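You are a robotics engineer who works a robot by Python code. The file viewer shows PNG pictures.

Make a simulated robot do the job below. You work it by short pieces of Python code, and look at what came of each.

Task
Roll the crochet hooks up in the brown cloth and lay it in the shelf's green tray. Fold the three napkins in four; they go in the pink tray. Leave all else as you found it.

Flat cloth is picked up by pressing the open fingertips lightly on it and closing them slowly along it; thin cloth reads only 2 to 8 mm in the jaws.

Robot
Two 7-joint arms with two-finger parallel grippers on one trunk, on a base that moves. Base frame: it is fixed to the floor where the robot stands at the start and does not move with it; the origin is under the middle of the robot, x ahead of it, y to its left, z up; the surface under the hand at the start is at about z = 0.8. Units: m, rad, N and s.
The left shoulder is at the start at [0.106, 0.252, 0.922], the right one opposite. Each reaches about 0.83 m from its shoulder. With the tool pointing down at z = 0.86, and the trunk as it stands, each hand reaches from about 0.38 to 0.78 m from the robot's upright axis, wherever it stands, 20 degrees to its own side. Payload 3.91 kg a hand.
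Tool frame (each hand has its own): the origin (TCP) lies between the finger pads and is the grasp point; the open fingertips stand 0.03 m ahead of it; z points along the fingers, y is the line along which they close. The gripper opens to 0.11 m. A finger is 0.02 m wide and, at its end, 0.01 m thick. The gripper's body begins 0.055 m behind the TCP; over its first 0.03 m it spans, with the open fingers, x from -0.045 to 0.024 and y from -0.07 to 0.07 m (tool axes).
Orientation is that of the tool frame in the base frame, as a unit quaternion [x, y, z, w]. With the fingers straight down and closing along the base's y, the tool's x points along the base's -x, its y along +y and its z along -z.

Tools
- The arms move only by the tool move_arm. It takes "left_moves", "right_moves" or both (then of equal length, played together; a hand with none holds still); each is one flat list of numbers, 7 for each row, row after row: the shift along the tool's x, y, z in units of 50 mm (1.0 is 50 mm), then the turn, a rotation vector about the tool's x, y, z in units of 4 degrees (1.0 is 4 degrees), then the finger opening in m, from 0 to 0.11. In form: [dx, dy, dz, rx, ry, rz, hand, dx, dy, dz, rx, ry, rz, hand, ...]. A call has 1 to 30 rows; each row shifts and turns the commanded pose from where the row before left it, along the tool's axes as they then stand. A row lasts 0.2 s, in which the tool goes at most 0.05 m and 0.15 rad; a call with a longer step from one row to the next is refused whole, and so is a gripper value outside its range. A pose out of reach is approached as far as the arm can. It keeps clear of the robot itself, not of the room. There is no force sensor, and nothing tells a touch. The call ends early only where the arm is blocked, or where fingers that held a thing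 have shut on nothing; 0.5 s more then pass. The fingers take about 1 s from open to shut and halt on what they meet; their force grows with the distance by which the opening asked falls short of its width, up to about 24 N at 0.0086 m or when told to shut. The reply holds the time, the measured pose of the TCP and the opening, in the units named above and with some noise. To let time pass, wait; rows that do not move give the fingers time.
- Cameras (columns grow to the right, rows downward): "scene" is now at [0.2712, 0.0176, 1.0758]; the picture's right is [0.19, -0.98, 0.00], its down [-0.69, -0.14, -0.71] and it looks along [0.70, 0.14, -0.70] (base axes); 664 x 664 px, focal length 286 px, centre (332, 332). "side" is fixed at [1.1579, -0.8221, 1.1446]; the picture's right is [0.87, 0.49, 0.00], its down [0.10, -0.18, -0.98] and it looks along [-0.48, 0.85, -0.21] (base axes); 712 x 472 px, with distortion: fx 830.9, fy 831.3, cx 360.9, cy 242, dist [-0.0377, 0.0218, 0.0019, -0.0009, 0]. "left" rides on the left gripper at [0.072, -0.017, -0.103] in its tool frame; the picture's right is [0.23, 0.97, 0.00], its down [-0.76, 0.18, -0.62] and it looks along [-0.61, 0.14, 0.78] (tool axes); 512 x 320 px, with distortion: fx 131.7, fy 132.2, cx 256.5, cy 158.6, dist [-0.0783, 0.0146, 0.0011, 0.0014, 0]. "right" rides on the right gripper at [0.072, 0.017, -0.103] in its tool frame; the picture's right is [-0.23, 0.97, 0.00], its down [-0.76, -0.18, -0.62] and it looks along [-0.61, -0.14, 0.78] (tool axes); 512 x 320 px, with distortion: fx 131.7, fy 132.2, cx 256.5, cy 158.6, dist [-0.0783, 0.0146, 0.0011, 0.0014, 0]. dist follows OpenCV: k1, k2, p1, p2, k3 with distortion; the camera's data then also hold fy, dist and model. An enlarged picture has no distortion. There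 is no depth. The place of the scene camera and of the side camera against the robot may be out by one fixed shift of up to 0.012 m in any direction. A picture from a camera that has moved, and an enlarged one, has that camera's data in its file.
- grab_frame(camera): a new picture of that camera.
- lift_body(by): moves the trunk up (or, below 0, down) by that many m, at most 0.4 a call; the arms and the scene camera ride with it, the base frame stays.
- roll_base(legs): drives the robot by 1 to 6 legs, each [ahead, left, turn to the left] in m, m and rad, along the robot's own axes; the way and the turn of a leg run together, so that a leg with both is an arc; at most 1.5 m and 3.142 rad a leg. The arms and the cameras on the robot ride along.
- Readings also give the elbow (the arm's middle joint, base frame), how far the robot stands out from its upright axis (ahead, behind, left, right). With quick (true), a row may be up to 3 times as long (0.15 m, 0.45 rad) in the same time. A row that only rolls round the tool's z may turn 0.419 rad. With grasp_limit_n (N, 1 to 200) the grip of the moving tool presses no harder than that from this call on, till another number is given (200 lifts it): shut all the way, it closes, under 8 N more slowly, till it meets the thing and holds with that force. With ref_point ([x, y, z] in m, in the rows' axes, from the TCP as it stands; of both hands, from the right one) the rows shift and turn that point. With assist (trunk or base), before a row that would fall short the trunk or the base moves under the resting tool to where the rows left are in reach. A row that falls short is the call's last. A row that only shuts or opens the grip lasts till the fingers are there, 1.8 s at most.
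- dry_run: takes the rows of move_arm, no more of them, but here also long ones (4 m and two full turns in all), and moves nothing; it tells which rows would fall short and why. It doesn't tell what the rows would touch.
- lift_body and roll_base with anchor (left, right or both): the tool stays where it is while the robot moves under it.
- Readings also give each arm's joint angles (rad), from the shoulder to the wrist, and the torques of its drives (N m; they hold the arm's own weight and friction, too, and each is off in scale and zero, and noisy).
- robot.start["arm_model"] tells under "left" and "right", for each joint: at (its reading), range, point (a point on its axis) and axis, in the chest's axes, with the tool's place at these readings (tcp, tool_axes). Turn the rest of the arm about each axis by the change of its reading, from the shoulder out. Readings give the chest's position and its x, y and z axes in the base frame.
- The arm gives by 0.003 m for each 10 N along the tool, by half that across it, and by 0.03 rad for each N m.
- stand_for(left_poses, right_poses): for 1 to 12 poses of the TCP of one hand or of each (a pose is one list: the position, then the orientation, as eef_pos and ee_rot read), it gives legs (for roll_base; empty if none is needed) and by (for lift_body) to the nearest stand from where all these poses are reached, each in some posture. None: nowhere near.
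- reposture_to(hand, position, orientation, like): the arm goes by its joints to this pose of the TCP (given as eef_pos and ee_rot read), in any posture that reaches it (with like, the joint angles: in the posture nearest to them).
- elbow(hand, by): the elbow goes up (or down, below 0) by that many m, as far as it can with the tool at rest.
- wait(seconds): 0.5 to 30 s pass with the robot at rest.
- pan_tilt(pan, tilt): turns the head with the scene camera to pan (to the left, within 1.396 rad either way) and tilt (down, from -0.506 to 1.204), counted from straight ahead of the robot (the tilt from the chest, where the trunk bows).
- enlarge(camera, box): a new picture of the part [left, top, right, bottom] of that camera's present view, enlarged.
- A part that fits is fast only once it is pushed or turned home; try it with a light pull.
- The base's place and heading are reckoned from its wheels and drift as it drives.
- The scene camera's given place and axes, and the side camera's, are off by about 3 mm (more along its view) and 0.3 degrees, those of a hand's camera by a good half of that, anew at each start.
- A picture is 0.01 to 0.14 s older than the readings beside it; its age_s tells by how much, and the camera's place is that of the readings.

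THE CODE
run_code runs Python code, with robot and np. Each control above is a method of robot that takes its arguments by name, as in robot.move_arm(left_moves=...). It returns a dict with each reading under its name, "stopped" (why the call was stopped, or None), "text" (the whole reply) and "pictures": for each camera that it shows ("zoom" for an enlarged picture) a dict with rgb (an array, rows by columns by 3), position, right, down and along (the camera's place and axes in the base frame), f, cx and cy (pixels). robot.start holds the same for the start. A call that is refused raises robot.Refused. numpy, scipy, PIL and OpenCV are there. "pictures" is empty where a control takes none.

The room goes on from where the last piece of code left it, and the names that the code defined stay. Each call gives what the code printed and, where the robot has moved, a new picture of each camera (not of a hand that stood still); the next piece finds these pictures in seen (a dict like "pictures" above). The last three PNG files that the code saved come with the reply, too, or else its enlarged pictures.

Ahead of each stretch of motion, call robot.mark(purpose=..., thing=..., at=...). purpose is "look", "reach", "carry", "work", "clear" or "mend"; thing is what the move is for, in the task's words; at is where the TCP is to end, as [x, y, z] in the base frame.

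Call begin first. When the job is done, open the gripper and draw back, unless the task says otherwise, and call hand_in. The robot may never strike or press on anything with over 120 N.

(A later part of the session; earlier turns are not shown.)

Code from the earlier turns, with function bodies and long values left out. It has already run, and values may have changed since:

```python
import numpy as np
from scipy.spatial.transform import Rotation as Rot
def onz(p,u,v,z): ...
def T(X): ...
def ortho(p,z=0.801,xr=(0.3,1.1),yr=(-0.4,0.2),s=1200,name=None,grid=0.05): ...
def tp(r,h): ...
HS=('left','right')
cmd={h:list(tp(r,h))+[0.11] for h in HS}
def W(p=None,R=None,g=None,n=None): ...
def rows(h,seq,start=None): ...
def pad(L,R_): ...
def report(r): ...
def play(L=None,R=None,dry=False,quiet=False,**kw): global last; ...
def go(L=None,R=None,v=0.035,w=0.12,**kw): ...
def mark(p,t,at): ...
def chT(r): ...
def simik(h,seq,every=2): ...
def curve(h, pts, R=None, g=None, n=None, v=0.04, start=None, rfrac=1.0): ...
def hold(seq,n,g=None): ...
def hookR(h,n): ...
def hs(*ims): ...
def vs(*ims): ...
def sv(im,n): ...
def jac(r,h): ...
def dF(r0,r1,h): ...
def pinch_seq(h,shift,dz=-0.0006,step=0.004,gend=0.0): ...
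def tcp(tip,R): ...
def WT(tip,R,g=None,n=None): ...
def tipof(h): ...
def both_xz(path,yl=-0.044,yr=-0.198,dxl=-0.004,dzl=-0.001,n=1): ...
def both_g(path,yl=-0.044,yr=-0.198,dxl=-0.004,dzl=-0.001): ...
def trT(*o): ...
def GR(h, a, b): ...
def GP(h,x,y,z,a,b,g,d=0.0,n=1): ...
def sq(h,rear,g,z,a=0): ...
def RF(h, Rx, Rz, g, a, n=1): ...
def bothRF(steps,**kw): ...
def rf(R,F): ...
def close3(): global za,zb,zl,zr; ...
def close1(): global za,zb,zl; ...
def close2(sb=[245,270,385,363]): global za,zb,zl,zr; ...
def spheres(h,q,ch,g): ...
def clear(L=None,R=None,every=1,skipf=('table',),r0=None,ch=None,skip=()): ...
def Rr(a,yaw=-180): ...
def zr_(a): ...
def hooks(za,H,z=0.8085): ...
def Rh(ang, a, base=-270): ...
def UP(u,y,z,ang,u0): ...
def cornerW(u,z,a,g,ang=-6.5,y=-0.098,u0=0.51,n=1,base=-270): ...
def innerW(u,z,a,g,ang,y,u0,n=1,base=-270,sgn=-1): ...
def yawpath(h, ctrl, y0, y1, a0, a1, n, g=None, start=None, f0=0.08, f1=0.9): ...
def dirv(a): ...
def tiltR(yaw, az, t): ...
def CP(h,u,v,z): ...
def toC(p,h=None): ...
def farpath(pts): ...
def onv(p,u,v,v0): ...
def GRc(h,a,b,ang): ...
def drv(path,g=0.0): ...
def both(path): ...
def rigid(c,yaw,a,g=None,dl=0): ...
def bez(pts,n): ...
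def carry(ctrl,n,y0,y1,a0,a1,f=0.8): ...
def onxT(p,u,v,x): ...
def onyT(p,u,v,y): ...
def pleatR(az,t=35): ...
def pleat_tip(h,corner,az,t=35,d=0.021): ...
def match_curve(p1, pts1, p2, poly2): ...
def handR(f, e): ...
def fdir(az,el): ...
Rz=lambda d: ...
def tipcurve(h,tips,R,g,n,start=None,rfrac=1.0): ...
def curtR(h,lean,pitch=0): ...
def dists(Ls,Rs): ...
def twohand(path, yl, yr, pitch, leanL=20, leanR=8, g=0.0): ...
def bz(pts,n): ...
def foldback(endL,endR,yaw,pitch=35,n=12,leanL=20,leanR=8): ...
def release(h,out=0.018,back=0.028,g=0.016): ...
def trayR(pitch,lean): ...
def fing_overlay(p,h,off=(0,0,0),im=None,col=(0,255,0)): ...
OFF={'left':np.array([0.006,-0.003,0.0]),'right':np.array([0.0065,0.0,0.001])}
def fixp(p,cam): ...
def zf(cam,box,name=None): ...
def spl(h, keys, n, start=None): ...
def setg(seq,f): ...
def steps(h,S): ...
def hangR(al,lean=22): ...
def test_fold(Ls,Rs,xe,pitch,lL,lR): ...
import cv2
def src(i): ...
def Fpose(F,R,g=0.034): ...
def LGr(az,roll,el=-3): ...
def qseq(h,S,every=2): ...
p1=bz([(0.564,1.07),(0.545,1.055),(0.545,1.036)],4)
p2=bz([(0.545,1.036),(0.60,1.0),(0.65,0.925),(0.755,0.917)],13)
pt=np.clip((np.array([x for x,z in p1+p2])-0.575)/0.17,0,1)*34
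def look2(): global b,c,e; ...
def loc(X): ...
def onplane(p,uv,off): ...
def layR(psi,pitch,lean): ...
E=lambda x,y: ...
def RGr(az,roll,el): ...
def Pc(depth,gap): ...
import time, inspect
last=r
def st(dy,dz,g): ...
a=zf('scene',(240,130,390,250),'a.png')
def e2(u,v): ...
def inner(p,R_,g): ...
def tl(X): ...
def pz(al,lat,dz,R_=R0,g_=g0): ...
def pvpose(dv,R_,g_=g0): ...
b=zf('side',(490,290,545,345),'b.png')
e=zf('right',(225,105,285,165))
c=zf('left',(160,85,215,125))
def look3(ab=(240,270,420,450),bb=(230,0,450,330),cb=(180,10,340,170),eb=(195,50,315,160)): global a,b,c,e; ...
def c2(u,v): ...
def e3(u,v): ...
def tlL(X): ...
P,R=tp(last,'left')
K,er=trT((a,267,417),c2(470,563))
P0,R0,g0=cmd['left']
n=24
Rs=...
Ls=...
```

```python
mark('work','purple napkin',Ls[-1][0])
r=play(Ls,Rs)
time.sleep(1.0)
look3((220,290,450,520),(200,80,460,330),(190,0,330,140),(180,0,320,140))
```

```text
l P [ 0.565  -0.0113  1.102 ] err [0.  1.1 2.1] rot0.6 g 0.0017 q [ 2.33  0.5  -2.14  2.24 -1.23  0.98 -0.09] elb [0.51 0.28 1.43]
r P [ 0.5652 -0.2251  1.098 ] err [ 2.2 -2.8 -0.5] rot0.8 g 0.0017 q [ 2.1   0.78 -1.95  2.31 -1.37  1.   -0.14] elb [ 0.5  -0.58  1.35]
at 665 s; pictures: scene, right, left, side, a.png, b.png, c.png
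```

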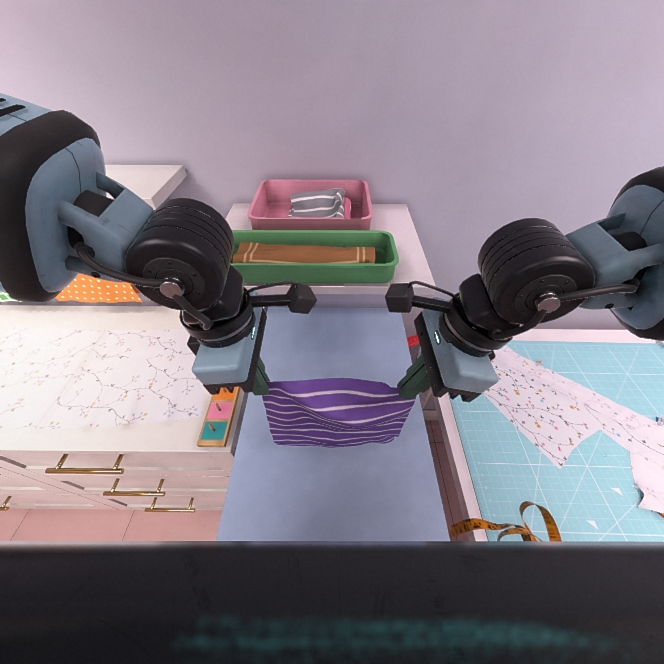

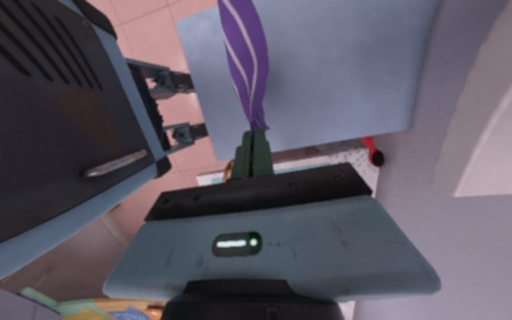

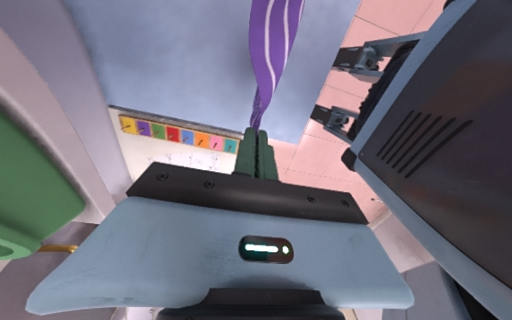

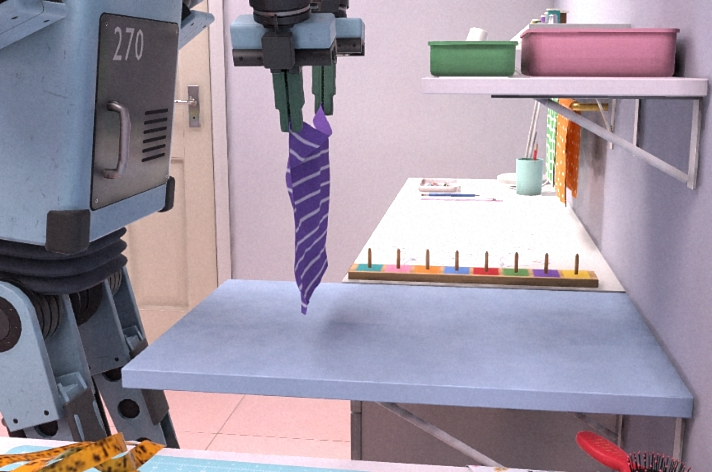

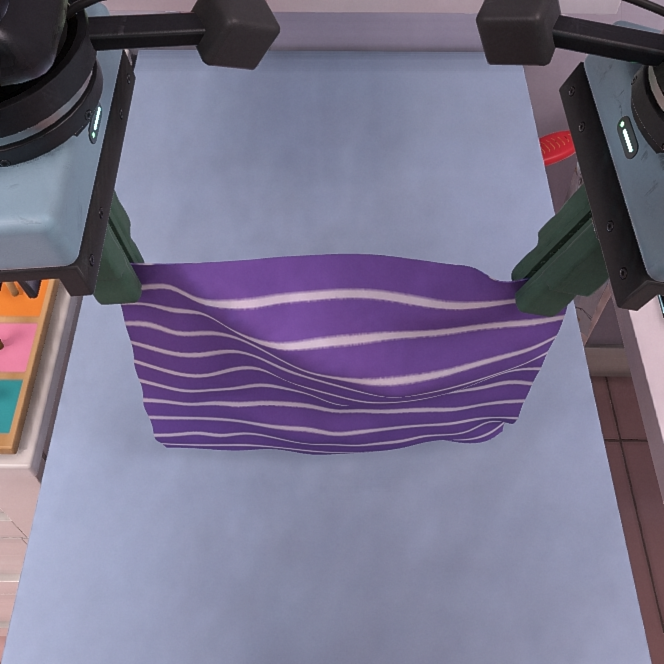

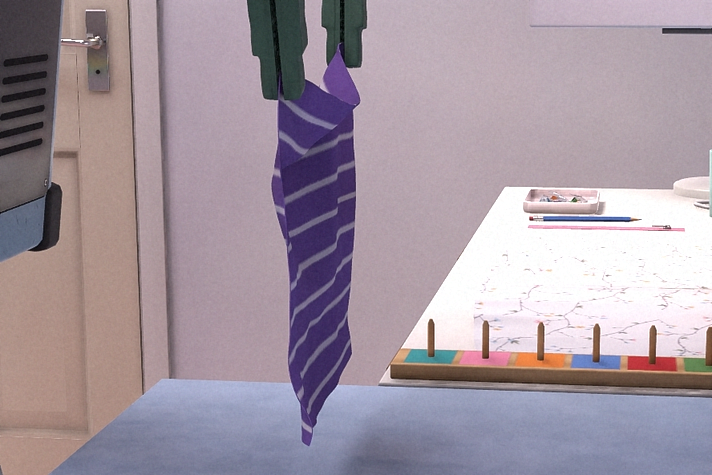

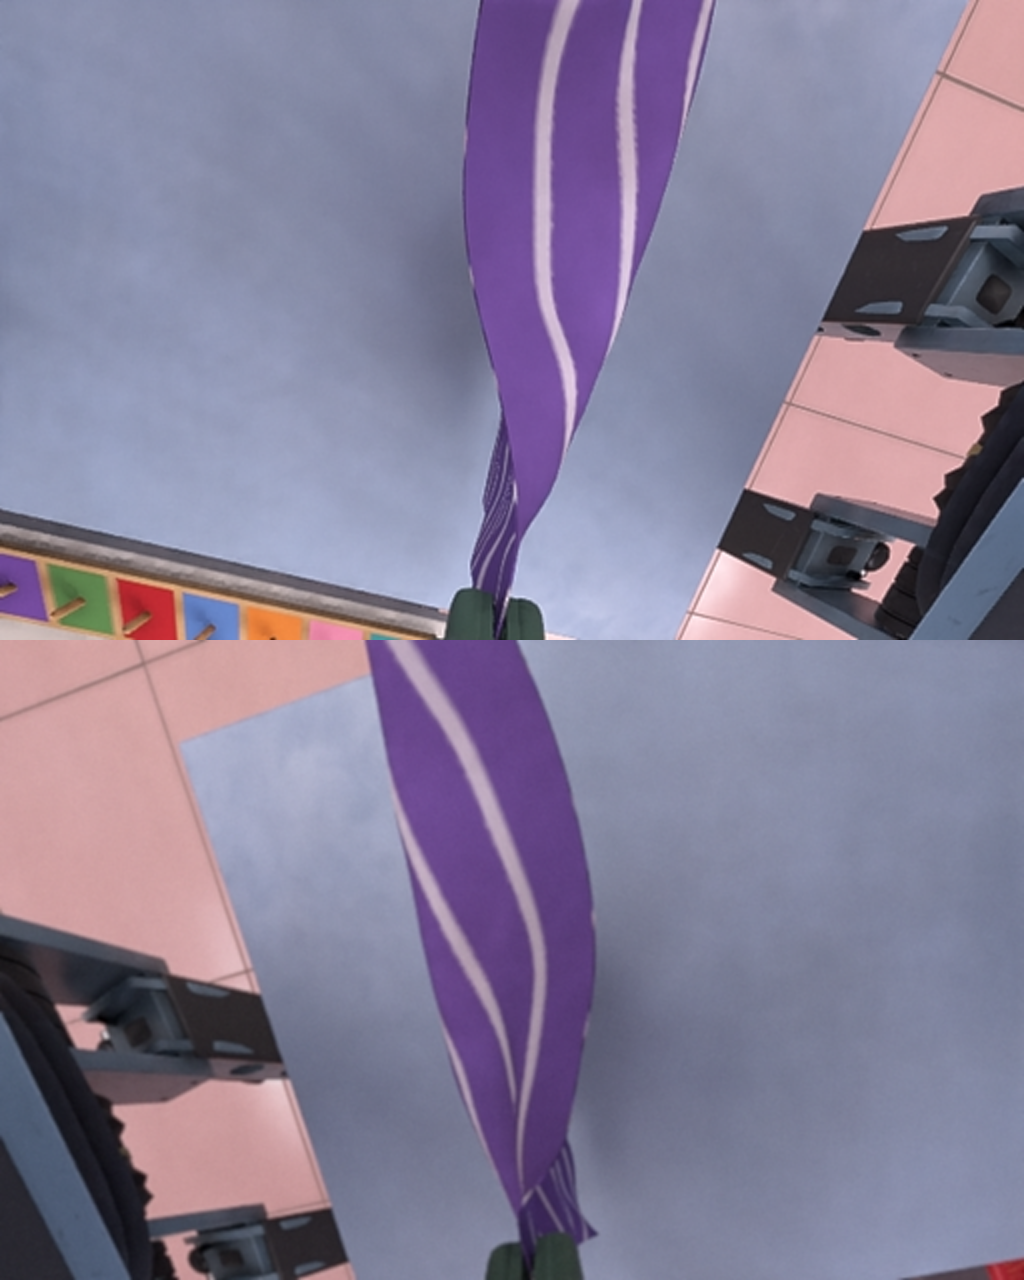

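```python
h1=match_curve(a,[(140,265),(170,264),(200,263),(240,261),(280,258),(320,255)],c,np.array([(497,620),(512,570),(518,530),(508,440),(495,380),(470,265),(464,180),(470,90),(482,0)])/2)
h2=match_curve(a,[(350,254),(385,255),(420,259),(450,263),(475,267),(495,280),(515,282)],e,(np.array([(525,1250),(520,1205),(560,1150),(585,1030),(595,930),(580,820),(555,730),(520,640)])-[0,640])/2)
H=np.vstack([h1,h2]);print('slack',np.linalg.norm(np.diff(H,axis=0),axis=1).sum()-np.linalg.norm(H[0]-H[-1]),'len',np.linalg.norm(np.diff(H,axis=0),axis=1).sum())
print('edges',onxT(a,122,305,0.559),onxT(a,567,305,0.558),tipof('left'),tipof('right'))
print('bottom R',trT((a,503,428),(b,308,446),e3(598,1236)))
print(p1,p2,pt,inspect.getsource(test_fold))
```

```text
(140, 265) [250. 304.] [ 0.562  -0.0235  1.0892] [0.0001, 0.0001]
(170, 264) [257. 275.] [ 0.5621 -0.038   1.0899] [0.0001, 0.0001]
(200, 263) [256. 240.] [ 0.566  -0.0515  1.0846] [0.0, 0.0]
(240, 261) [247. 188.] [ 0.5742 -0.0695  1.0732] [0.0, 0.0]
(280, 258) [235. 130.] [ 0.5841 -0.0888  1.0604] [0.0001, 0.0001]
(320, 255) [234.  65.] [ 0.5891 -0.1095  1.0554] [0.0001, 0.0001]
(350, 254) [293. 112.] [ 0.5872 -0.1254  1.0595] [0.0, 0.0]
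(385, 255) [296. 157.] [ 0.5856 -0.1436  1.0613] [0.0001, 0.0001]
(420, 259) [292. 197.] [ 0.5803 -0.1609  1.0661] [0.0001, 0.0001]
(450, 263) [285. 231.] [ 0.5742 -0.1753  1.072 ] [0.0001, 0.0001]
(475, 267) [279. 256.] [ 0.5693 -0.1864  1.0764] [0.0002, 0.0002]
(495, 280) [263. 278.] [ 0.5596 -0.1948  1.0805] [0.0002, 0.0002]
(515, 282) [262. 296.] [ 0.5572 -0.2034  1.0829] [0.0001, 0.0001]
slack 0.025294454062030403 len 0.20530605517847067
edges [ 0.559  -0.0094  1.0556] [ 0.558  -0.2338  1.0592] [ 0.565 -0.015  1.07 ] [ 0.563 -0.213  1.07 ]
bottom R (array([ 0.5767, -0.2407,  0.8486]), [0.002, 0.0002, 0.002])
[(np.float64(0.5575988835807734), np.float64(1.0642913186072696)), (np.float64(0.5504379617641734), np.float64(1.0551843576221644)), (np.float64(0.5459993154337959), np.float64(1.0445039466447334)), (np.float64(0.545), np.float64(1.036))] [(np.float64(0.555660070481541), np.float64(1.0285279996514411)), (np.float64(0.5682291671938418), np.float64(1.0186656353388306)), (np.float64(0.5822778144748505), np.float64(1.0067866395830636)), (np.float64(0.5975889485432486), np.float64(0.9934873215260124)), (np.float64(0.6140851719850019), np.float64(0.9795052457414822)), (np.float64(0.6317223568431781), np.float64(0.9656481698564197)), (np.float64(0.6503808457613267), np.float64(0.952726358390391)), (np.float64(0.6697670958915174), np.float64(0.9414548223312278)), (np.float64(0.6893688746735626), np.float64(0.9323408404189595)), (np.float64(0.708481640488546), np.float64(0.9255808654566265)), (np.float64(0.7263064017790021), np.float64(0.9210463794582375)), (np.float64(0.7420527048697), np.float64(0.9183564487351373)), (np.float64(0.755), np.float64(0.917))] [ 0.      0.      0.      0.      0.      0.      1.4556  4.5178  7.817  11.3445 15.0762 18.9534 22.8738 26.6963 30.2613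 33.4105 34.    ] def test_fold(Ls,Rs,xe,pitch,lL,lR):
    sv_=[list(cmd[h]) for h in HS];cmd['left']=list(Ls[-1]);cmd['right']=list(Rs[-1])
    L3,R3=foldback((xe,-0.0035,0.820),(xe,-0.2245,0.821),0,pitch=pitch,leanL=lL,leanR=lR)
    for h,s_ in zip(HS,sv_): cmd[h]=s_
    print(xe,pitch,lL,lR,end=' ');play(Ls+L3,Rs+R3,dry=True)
at 665 s; pictures: none, as the robot has not moved
```

```python
yl=np.r_[np.linspace(-0.015,-0.004,5)[1:],[-0.004]*13];yr=np.r_[np.linspace(-0.213,-0.2217,5)[1:],[-0.2217]*13]
lr=np.r_[np.linspace(18,27,5)[1:],[27]*13]
Ls,Rs=twohand(p1+p2,yl,yr,pt,5,lr)
steps('left',Ls);steps('right',Rs)
clear(Ls,Rs);test_fold(Ls,Rs,0.636,28,5,27)
sv_=[list(cmd[h]) for h in HS];cmd['left']=list(Ls[-1]);cmd['right']=list(Rs[-1])
L3,R3=foldback((0.638,0.0,0.818),(0.638,-0.218,0.820),0,pitch=28,leanL=5,leanR=27)
for h,s_ in zip(HS,sv_): cmd[h]=s_
clear(Ls+L3,Rs+R3);
```

```text
left max step 0.021 rot 0.068
right max step 0.022 rot 0.068
{('left', 'shelf'): (np.float64(0.024), 16, 'wrist'), ('left', 'green'): (np.float64(0.038), 16, 'wrist'), ('right', 'shelf'): (np.float64(0.03), 11, 'body')} jointmargin {'left': np.float64(0.2), 'right': np.float64(0.11)}
0.636 28 5 27 29 rows: every row is in reach
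{('left', 'shelf'): (np.float64(0.024), 16, 'wrist'), ('left', 'green'): (np.float64(0.038), 16, 'wrist'), ('right', 'shelf'): (np.float64(0.03), 11, 'body')} jointmargin {'left': np.float64(0.14), 'right': np.float64(0.11)}
at 665 s; pictures: scene, side
```

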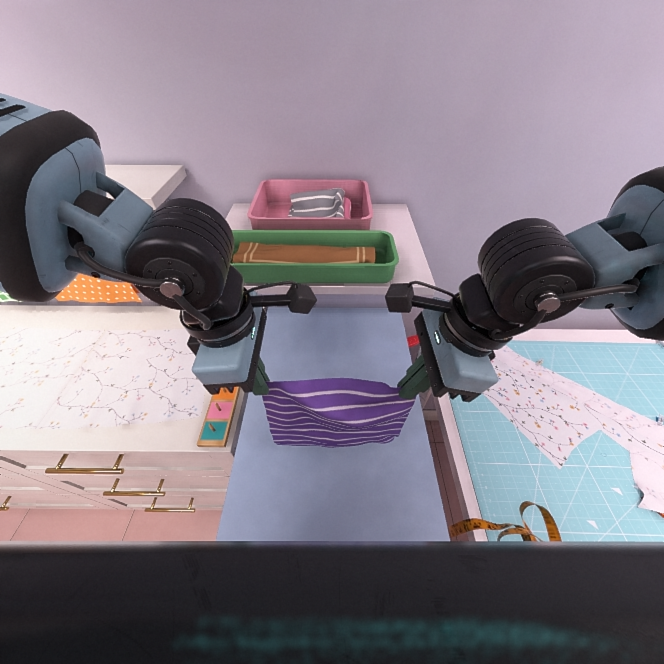

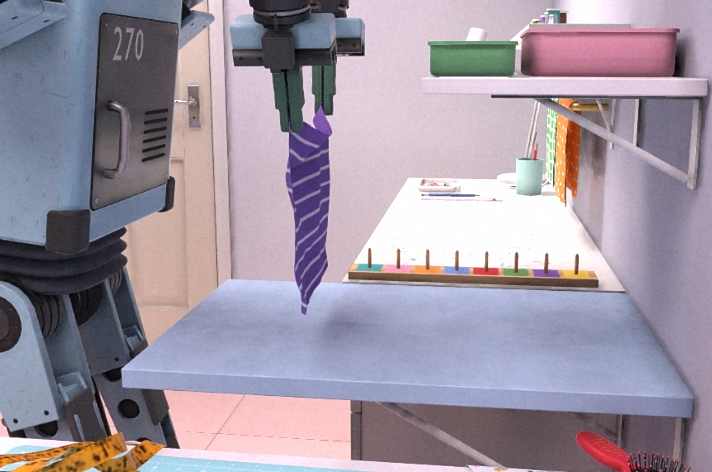

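```python
mark('work','purple napkin',Ls[-1][0])
r=play(Ls,Rs)
a=zf('scene',(235,290,435,490),'a.png');b=zf('side',(270,180,530,400),'b.png')
c=zf('left',(200,0,420,180));e=zf('right',(100,0,320,180));sv(hs(c['rgb'],e['rgb']),'c.png')
```

```text
l P [0.7396 0.0001 0.9421] err [-0.2  1.4  1.3] rot0.1 g 0.0017 q [ 1.78  0.46 -2.18  1.88 -2.41  0.95  0.25] elb [0.57 0.27 1.27]
r P [ 0.7426 -0.2356  0.9406] err [ 3.1 -0.3  0.4] rot0.7 g 0.0017 q [ 1.58  0.74 -1.98  1.87 -2.44  0.54 -0.08] elb [ 0.52 -0.57  1.22]
at 669 s; pictures: scene, right, left, side, a.png, b.png, c.png
```

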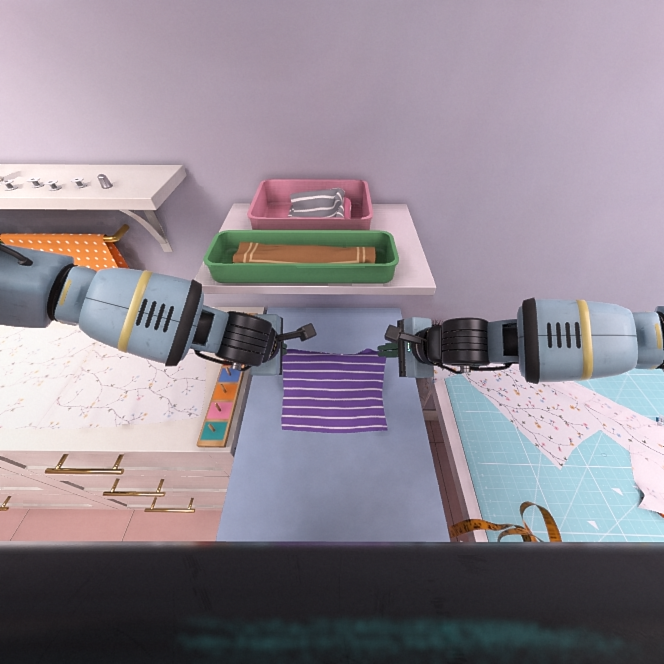

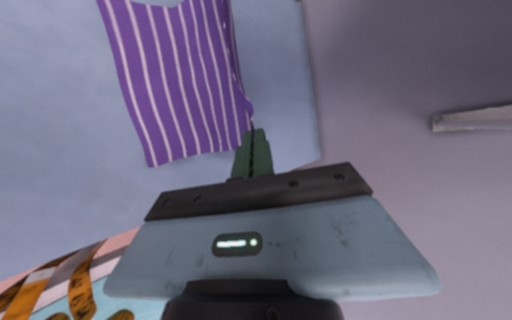

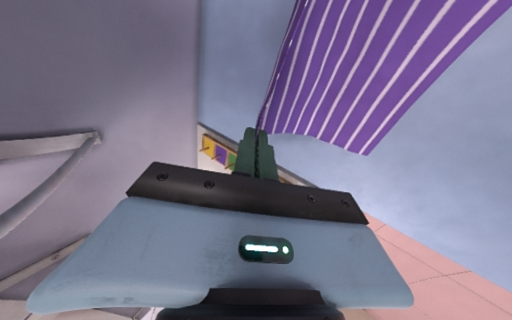

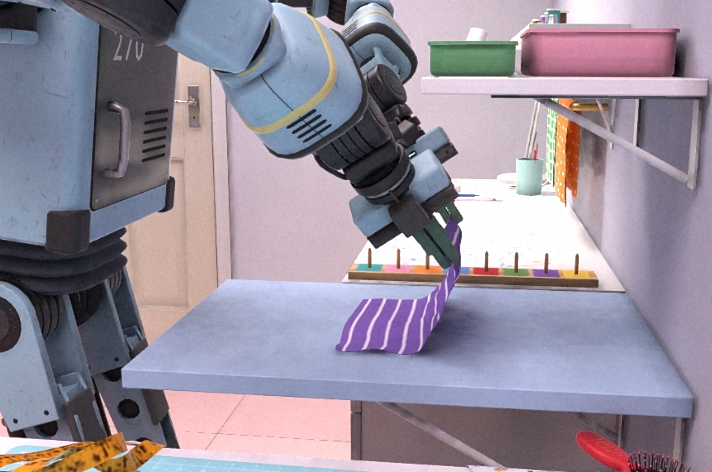

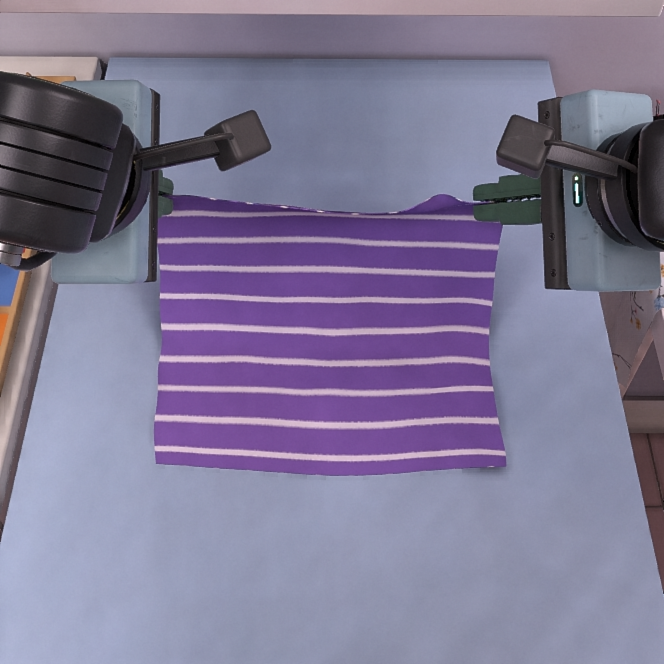

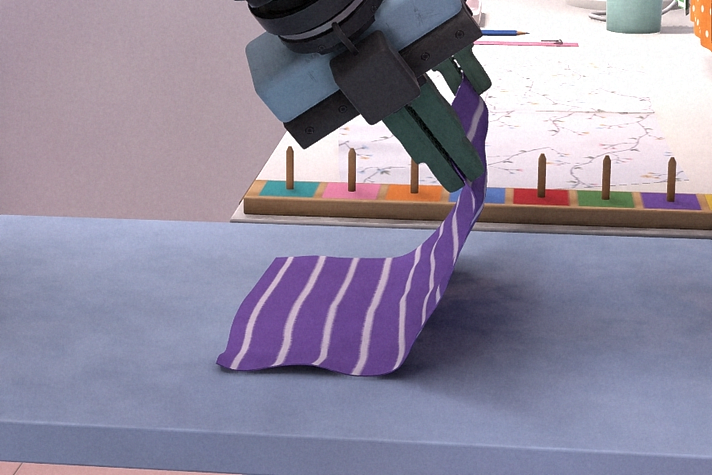

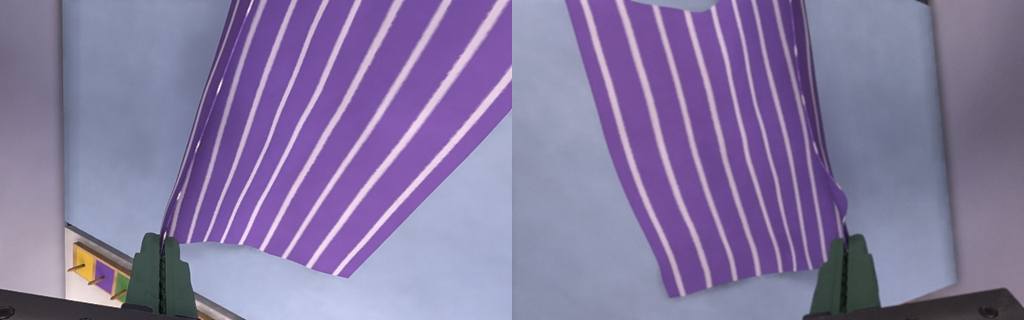

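```python
bl=trT((a,155,464),(b,274,258),(c,347,277));br=trT((a,506,466),(b,217,363),(e,158,298));print(bl,br);bl=bl[0];br=br[0]
print(np.linalg.norm(bl-br),T(onz(a,155,464,0.802)),T(onz(a,506,466,0.801)))
print('left edge',trT((a,160,241),(c,204,243)),trT((a,160,268),(c,222,245)),trT((a,158,388),(c,285,259)))
print('right edge',trT((a,500,223),(e,318,270)),trT((a,498,248),(e,300,270)),trT((a,495,274),(e,282,273)),trT((a,492,388),(e,224,280)))
print(tp(last,'left')[0]+0.03*tp(last,'left')[1][:,2]-OFF['left'],tp(last,'right')[0]+0.03*tp(last,'right')[1][:,2]-OFF['right'])
```

```text
(array([0.615 , 0.0019, 0.7998]), [0.0011, 0.0009, 0.0016]) (array([ 0.6135, -0.2354,  0.8047]), [0.0017, 0.0011, 0.0015])
0.2373995541485014 [0.6131 0.0021 0.802 ] [ 0.6132 -0.236   0.801 ]
left edge (array([ 0.7317, -0.0024,  0.8915]), [0.0041, 0.0041]) (array([ 0.7212, -0.0013,  0.8747]), [0.0037, 0.0037]) (array([0.6694, 0.0069, 0.8009]), [0.0, 0.0])
right edge (array([ 0.7325, -0.2319,  0.9151]), [0.0019, 0.0019]) (array([ 0.725 , -0.2315,  0.897 ]), [0.0011, 0.0011]) (array([ 0.715 , -0.2313,  0.8802]), [0.0018, 0.0018]) (array([ 0.6706, -0.2332,  0.8006]), [0.0001, 0.0001])
[0.7503 0.0005 0.9173] [ 0.751  -0.2219  0.9174]
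at 669 s; pictures: none, as the robot has not moved
```

```python
L3,R3=foldback((0.649,-0.004,0.818),(0.646,-0.2222,0.820),0,pitch=28,leanL=5,leanR=27)
dists(L3,R3);clear(L3,R3)
mark('work','purple napkin',L3[-1][0])
r=play(L3,R3)
a=zf('scene',(245,330,425,510),'a.png');b=zf('side',(280,220,480,400),'b.png')
c=zf('left',(190,60,340,180));e=zf('right',(180,60,330,180));sv(hs(c['rgb'],e['rgb']),'c.png')
```

```text
[0.218 0.218 0.218 0.218 0.218 0.218 0.218 0.218 0.218 0.218 0.218 0.218]
{('left', 'shelf'): (np.float64(0.031), 0, 'wrist'), ('right', 'shelf'): (np.float64(0.038), 0, 'wrist')} jointmargin {'left': np.float64(0.17), 'right': np.float64(0.28)}
l P [ 0.6347 -0.      0.8464] err [-0.2  1.3  2. ] rot0.2 g 0.0017 q [ 1.53  0.46 -2.23  2.   -2.65  1.06  0.44] elb [0.56 0.27 1.19]
r P [ 0.6373 -0.2379  0.8435] err [ 3.9 -2.1 -0.1] rot0.5 g 0.0017 q [ 1.23  0.81 -1.9   1.98 -2.77  0.62  0.06] elb [ 0.48 -0.59  1.14]
at 672 s; pictures: scene, right, left, side, a.png, b.png, c.png
```

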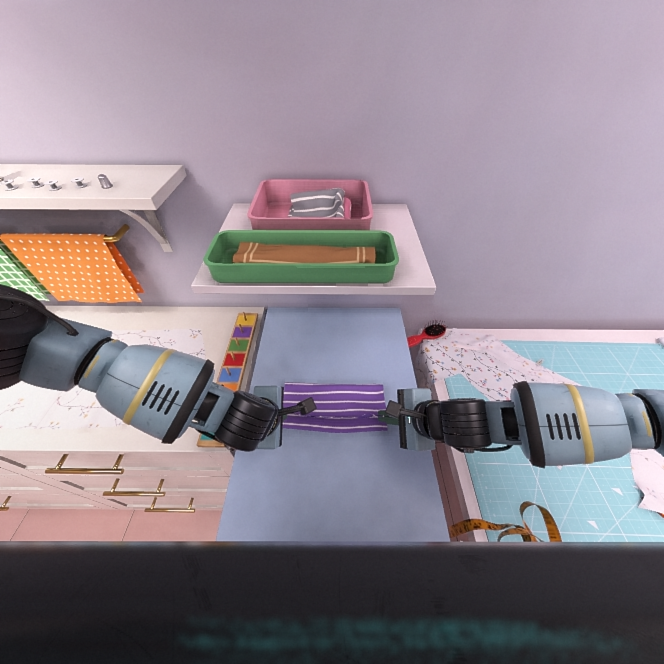

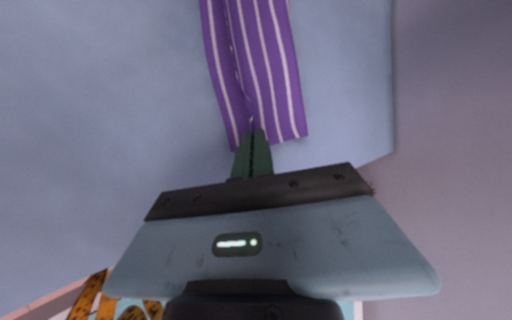

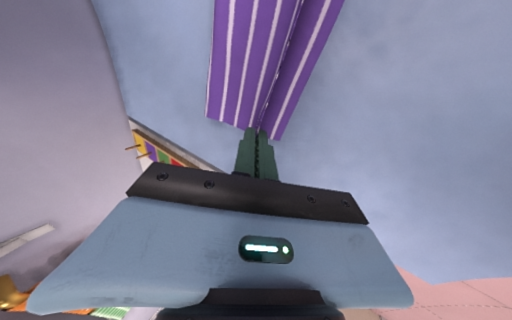

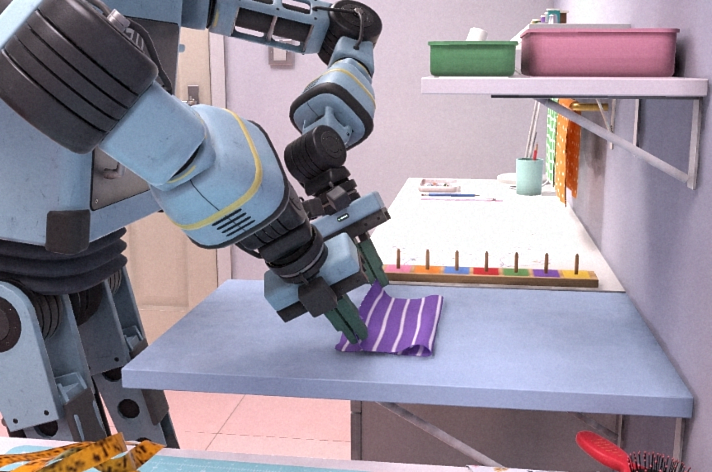

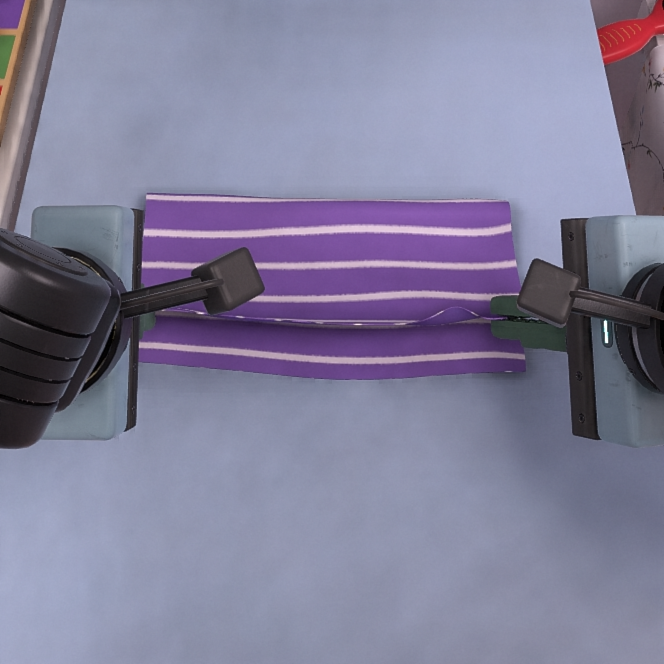

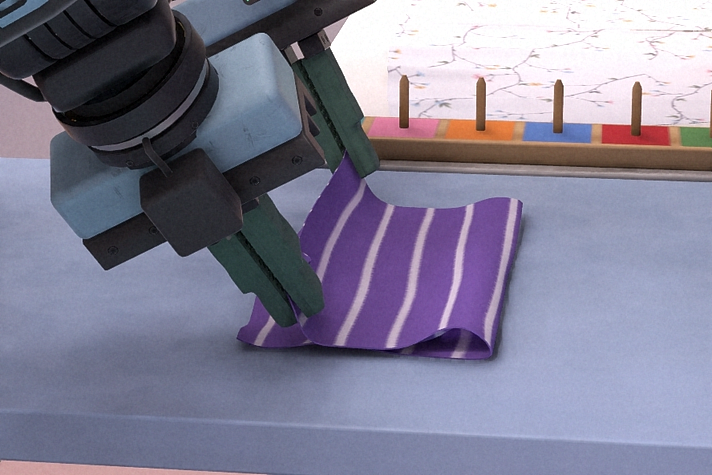

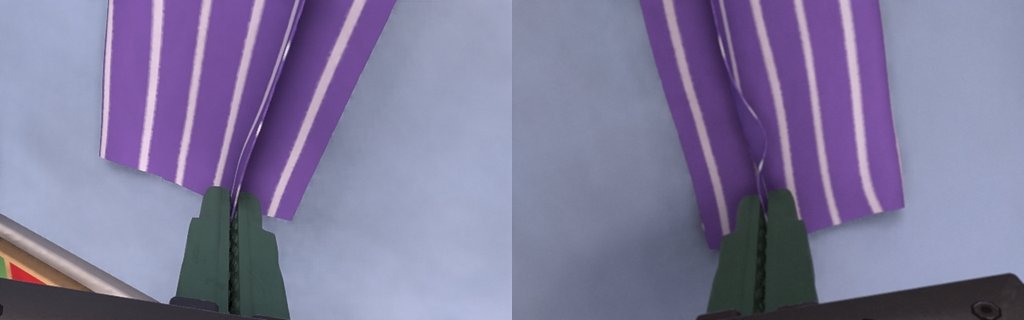

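```python
for k,(u_,v_) in {'L s2':(165,297),'L s3':(150,265),'L s4':(150,233),'M s2':(340,299),'M s3':(340,266),'R s2':(480,297),'R s3':(510,264),'R s4':(505,229),'spineL':(148,194),'spineM':(330,199),'spineR':(510,201),'botL':(141,363),'botM':(340,380),'botR':(526,372),'bot s1':(340,359)}.items(): print(k,T(onz(a,u_,v_,0.805 if k[0]!='b' else 0.801)))
```

```text
L s2 [ 0.6581 -0.0116  0.805 ]
L s3 [0.6804 0.0004 0.805 ]
L s4 [0.7037 0.003  0.805 ]
M s2 [ 0.6572 -0.123   0.805 ]
M s3 [ 0.6802 -0.1232  0.805 ]
R s2 [ 0.659  -0.2122  0.805 ]
R s3 [ 0.6822 -0.2339  0.805 ]
R s4 [ 0.7078 -0.2335  0.805 ]
spineL [0.7336 0.0077 0.805 ]
spineM [ 0.7302 -0.1168  0.805 ]
spineR [ 0.7292 -0.2392  0.805 ]
botL [ 0.6166 -0.0007  0.801 ]
botM [ 0.6065 -0.1227  0.801 ]
botR [ 0.612  -0.2362  0.801 ]
bot s1 [ 0.6196 -0.1228  0.801 ]
at 672 s; pictures: none, as the robot has not moved
```

```python
L4=release('left');R4=release('right')
RP=pleatR(-1,30)
tl_=L4[-1][0]+0.03*L4[-1][1][:,2]
L4+=tipcurve('left',[tl_+[0.005,0.005,0.05],(0.67,-0.10,0.92),(0.677,-0.114,0.865)],RP,0.062,14,start=L4[-1])
R4+=tipcurve('right',[(0.635,-0.27,0.89),(0.63,-0.31,0.93)],curtR('right',22,20),0.03,7,start=R4[-1])
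steps('left',L4);clear(L4,R4)
mark('clear','purple napkin',L4[-1][0])
r=play(L4,R4)
b=zf('side',(300,240,480,380),'b.png');c=zf('left',(130,40,390,240),'c.png');e=zf('right',(190,0,300,125))
i1=ortho(c,0.805,(0.57,0.77),(-0.26,0.05),2200,None,0.02);i2=ortho(e,0.805,(0.57,0.77),(-0.26,0.05),2200,None,0.02)
sv(hs(i1,i2),'a.png')
```

```text
left max step 0.015 rot 0.133
{} jointmargin {'left': np.float64(0.19), 'right': np.float64(0.17)}
l P [ 0.6618 -0.1124  0.8937] err [-0.2  1.3  2.7] rot0.3 g 0.0622 q [ 1.23  0.25 -1.69  1.81 -2.6   1.48  1.65] elb [0.55 0.19 1.11]
r P [ 0.6242 -0.3231  0.9562] err [ 3.7 -1.8  0.1] rot0.8 g 0.0297 q [ 1.67  1.1  -2.04  2.24 -2.15  0.72 -0.3 ] elb [ 0.44 -0.65  1.24]
at 677 s; pictures: scene, right, left, side, b.png, c.png, a.png
```

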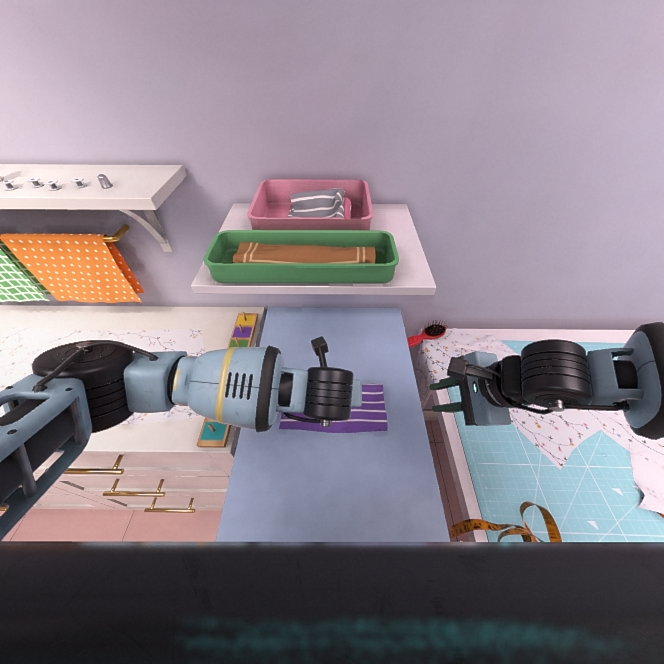

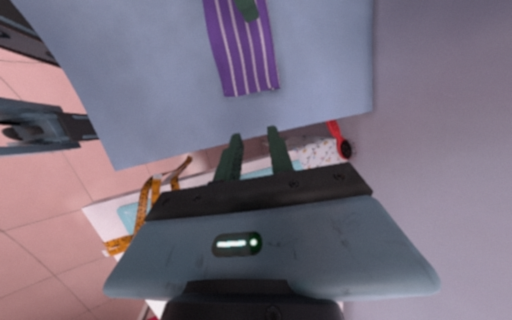

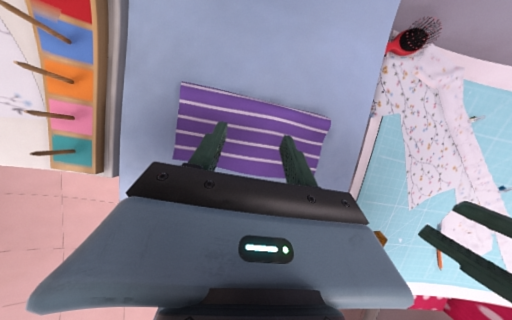

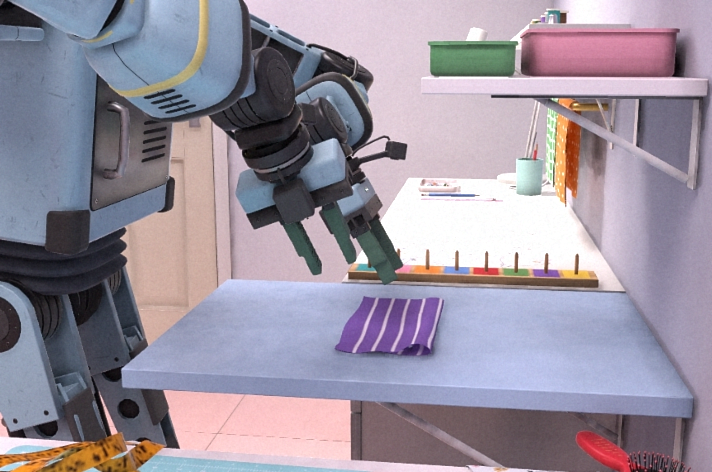

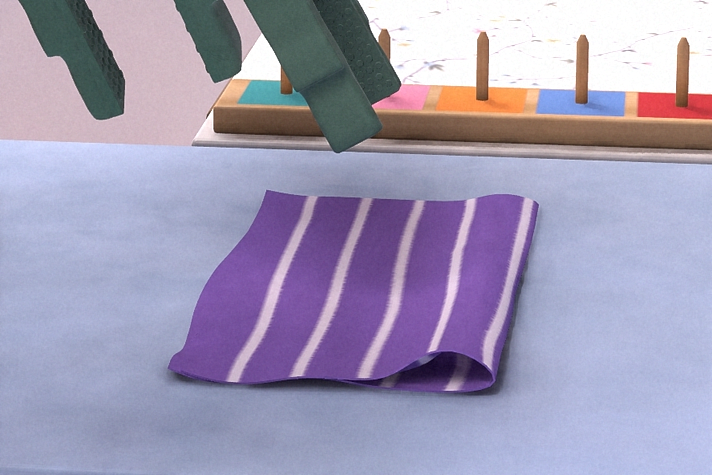

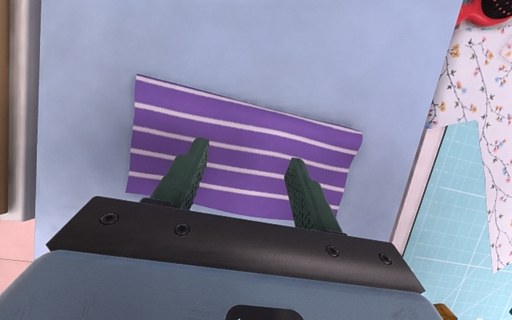

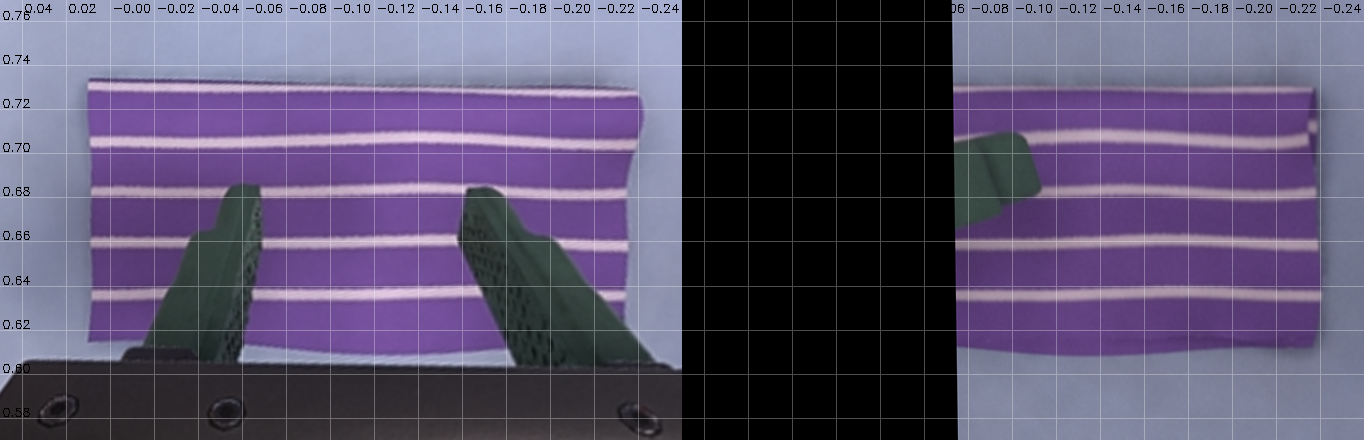

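```python
RP=Rot.from_euler('x',0.3,degrees=True).as_matrix()@pleatR(-1,30);ey=dirv(89)
tp0=pleat_tip('left',np.array([0.686,-0.1104]),-1,30,0.0);tp0[2]-=0.0030;print(tp0)
Ls=tipcurve('left',[tp0+[0,0,0.03],tp0+[0,0,0.008]],RP,0.064,4)
Ls+=[(tcp(tp0+[0,0,0.003],RP),RP,0.064),(tcp(tp0,RP),RP,0.064)]
Ls+=[(tcp(tp0+[0,0,-0.0003],RP),RP,g_) for g_ in np.linspace(0.060,0.024,10)]
clear(Ls,None)
mark('reach','purple napkin',Ls[-1][0])
r=play(Ls,None);look2()
c=zf('left',(225,85,305,165));sv(cv2.resize(c['rgb'],None,fx=2,fy=2,interpolation=cv2.INTER_CUBIC),'c.png')
```

```text
[ 0.6939 -0.1105  0.8017]
{} jointmargin {'left': np.float64(0.33)}
l P [ 0.679  -0.1098  0.8322] err [0.1 0.6 4.8] rot0.2 g 0.0246 q [ 1.14  0.22 -1.74  1.62 -2.68  1.34  1.61] elb [0.54 0.18 1.08]
r P [ 0.6239 -0.3231  0.9561] err [ 3.5 -1.8 -0. ] rot0.8 g 0.0297 q [ 1.67  1.1  -2.04  2.24 -2.15  0.72 -0.3 ] elb [ 0.44 -0.65  1.24]
at 682 s; pictures: scene, left, side, b.png, a.png, c.png
```

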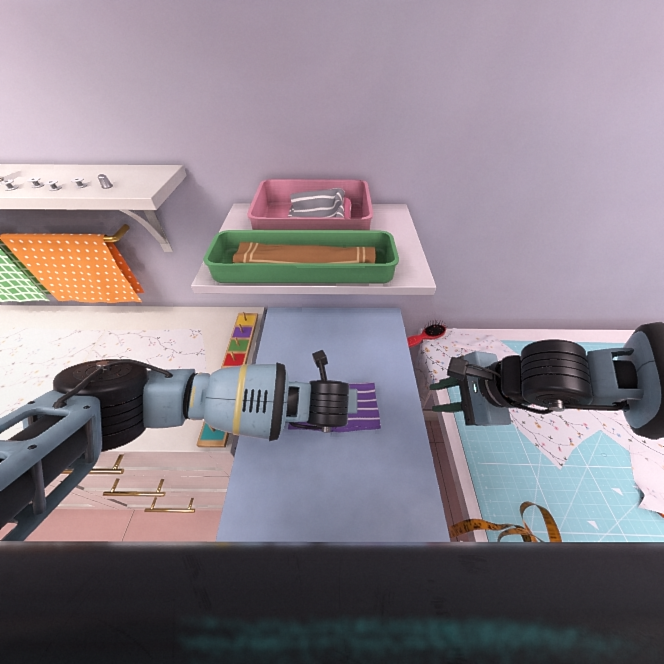

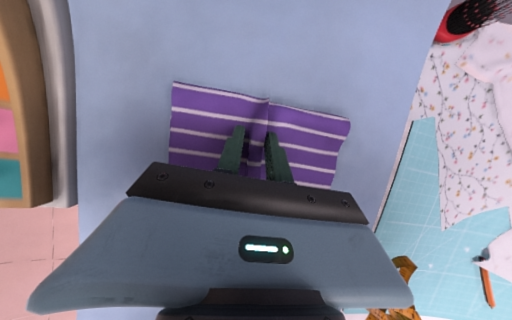

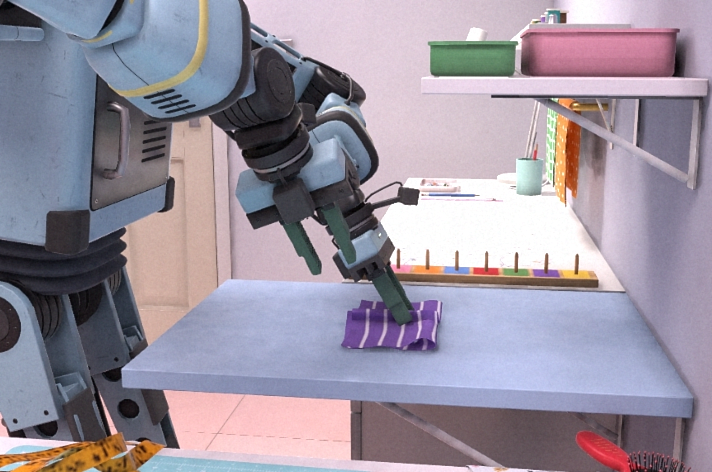

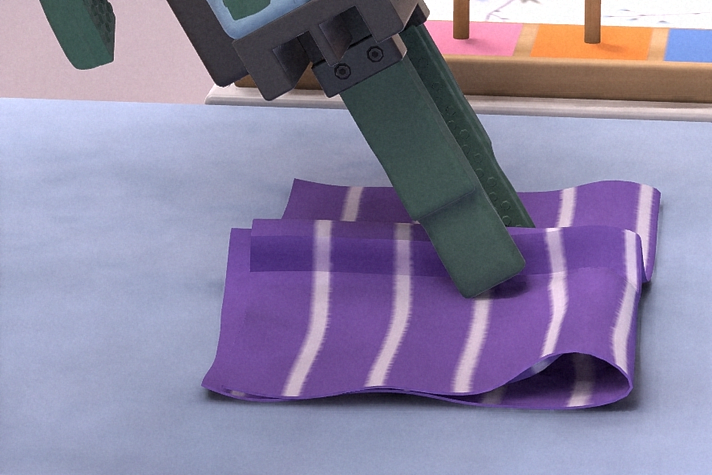

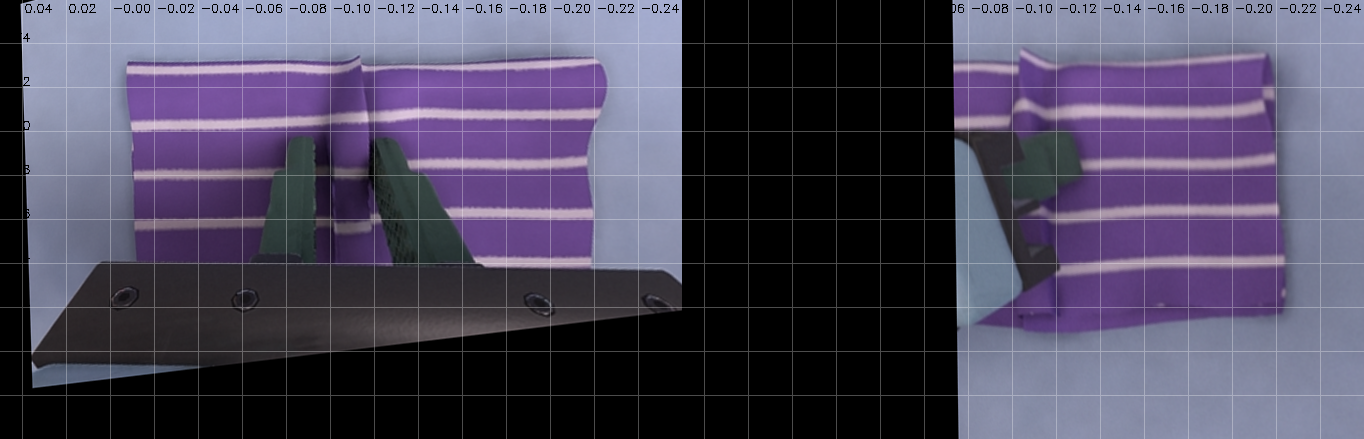

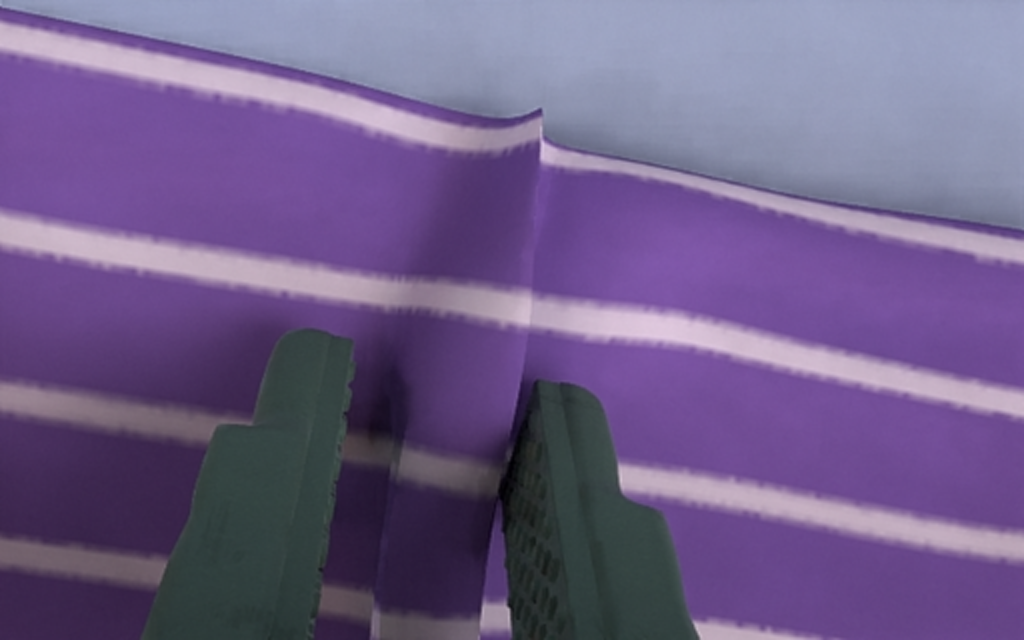

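```python
b=zf('side',(340,295,400,335),'b.png');c=zf('left',(235,125,280,172));e=zf('right',(222,0,262,30));d=zf('scene',(315,415,345,445),'a.png')
sv(vs(cv2.resize(np.clip(c['rgb']*1.6,0,255).astype(np.uint8),None,fx=2,fy=2,interpolation=cv2.INTER_CUBIC),cv2.resize(np.clip(e['rgb']*1.6,0,255).astype(np.uint8),None,fx=2,fy=2,interpolation=cv2.INTER_CUBIC)),'c.png')
```

```text
at 682 s; pictures: b.png, a.png, c.png
```

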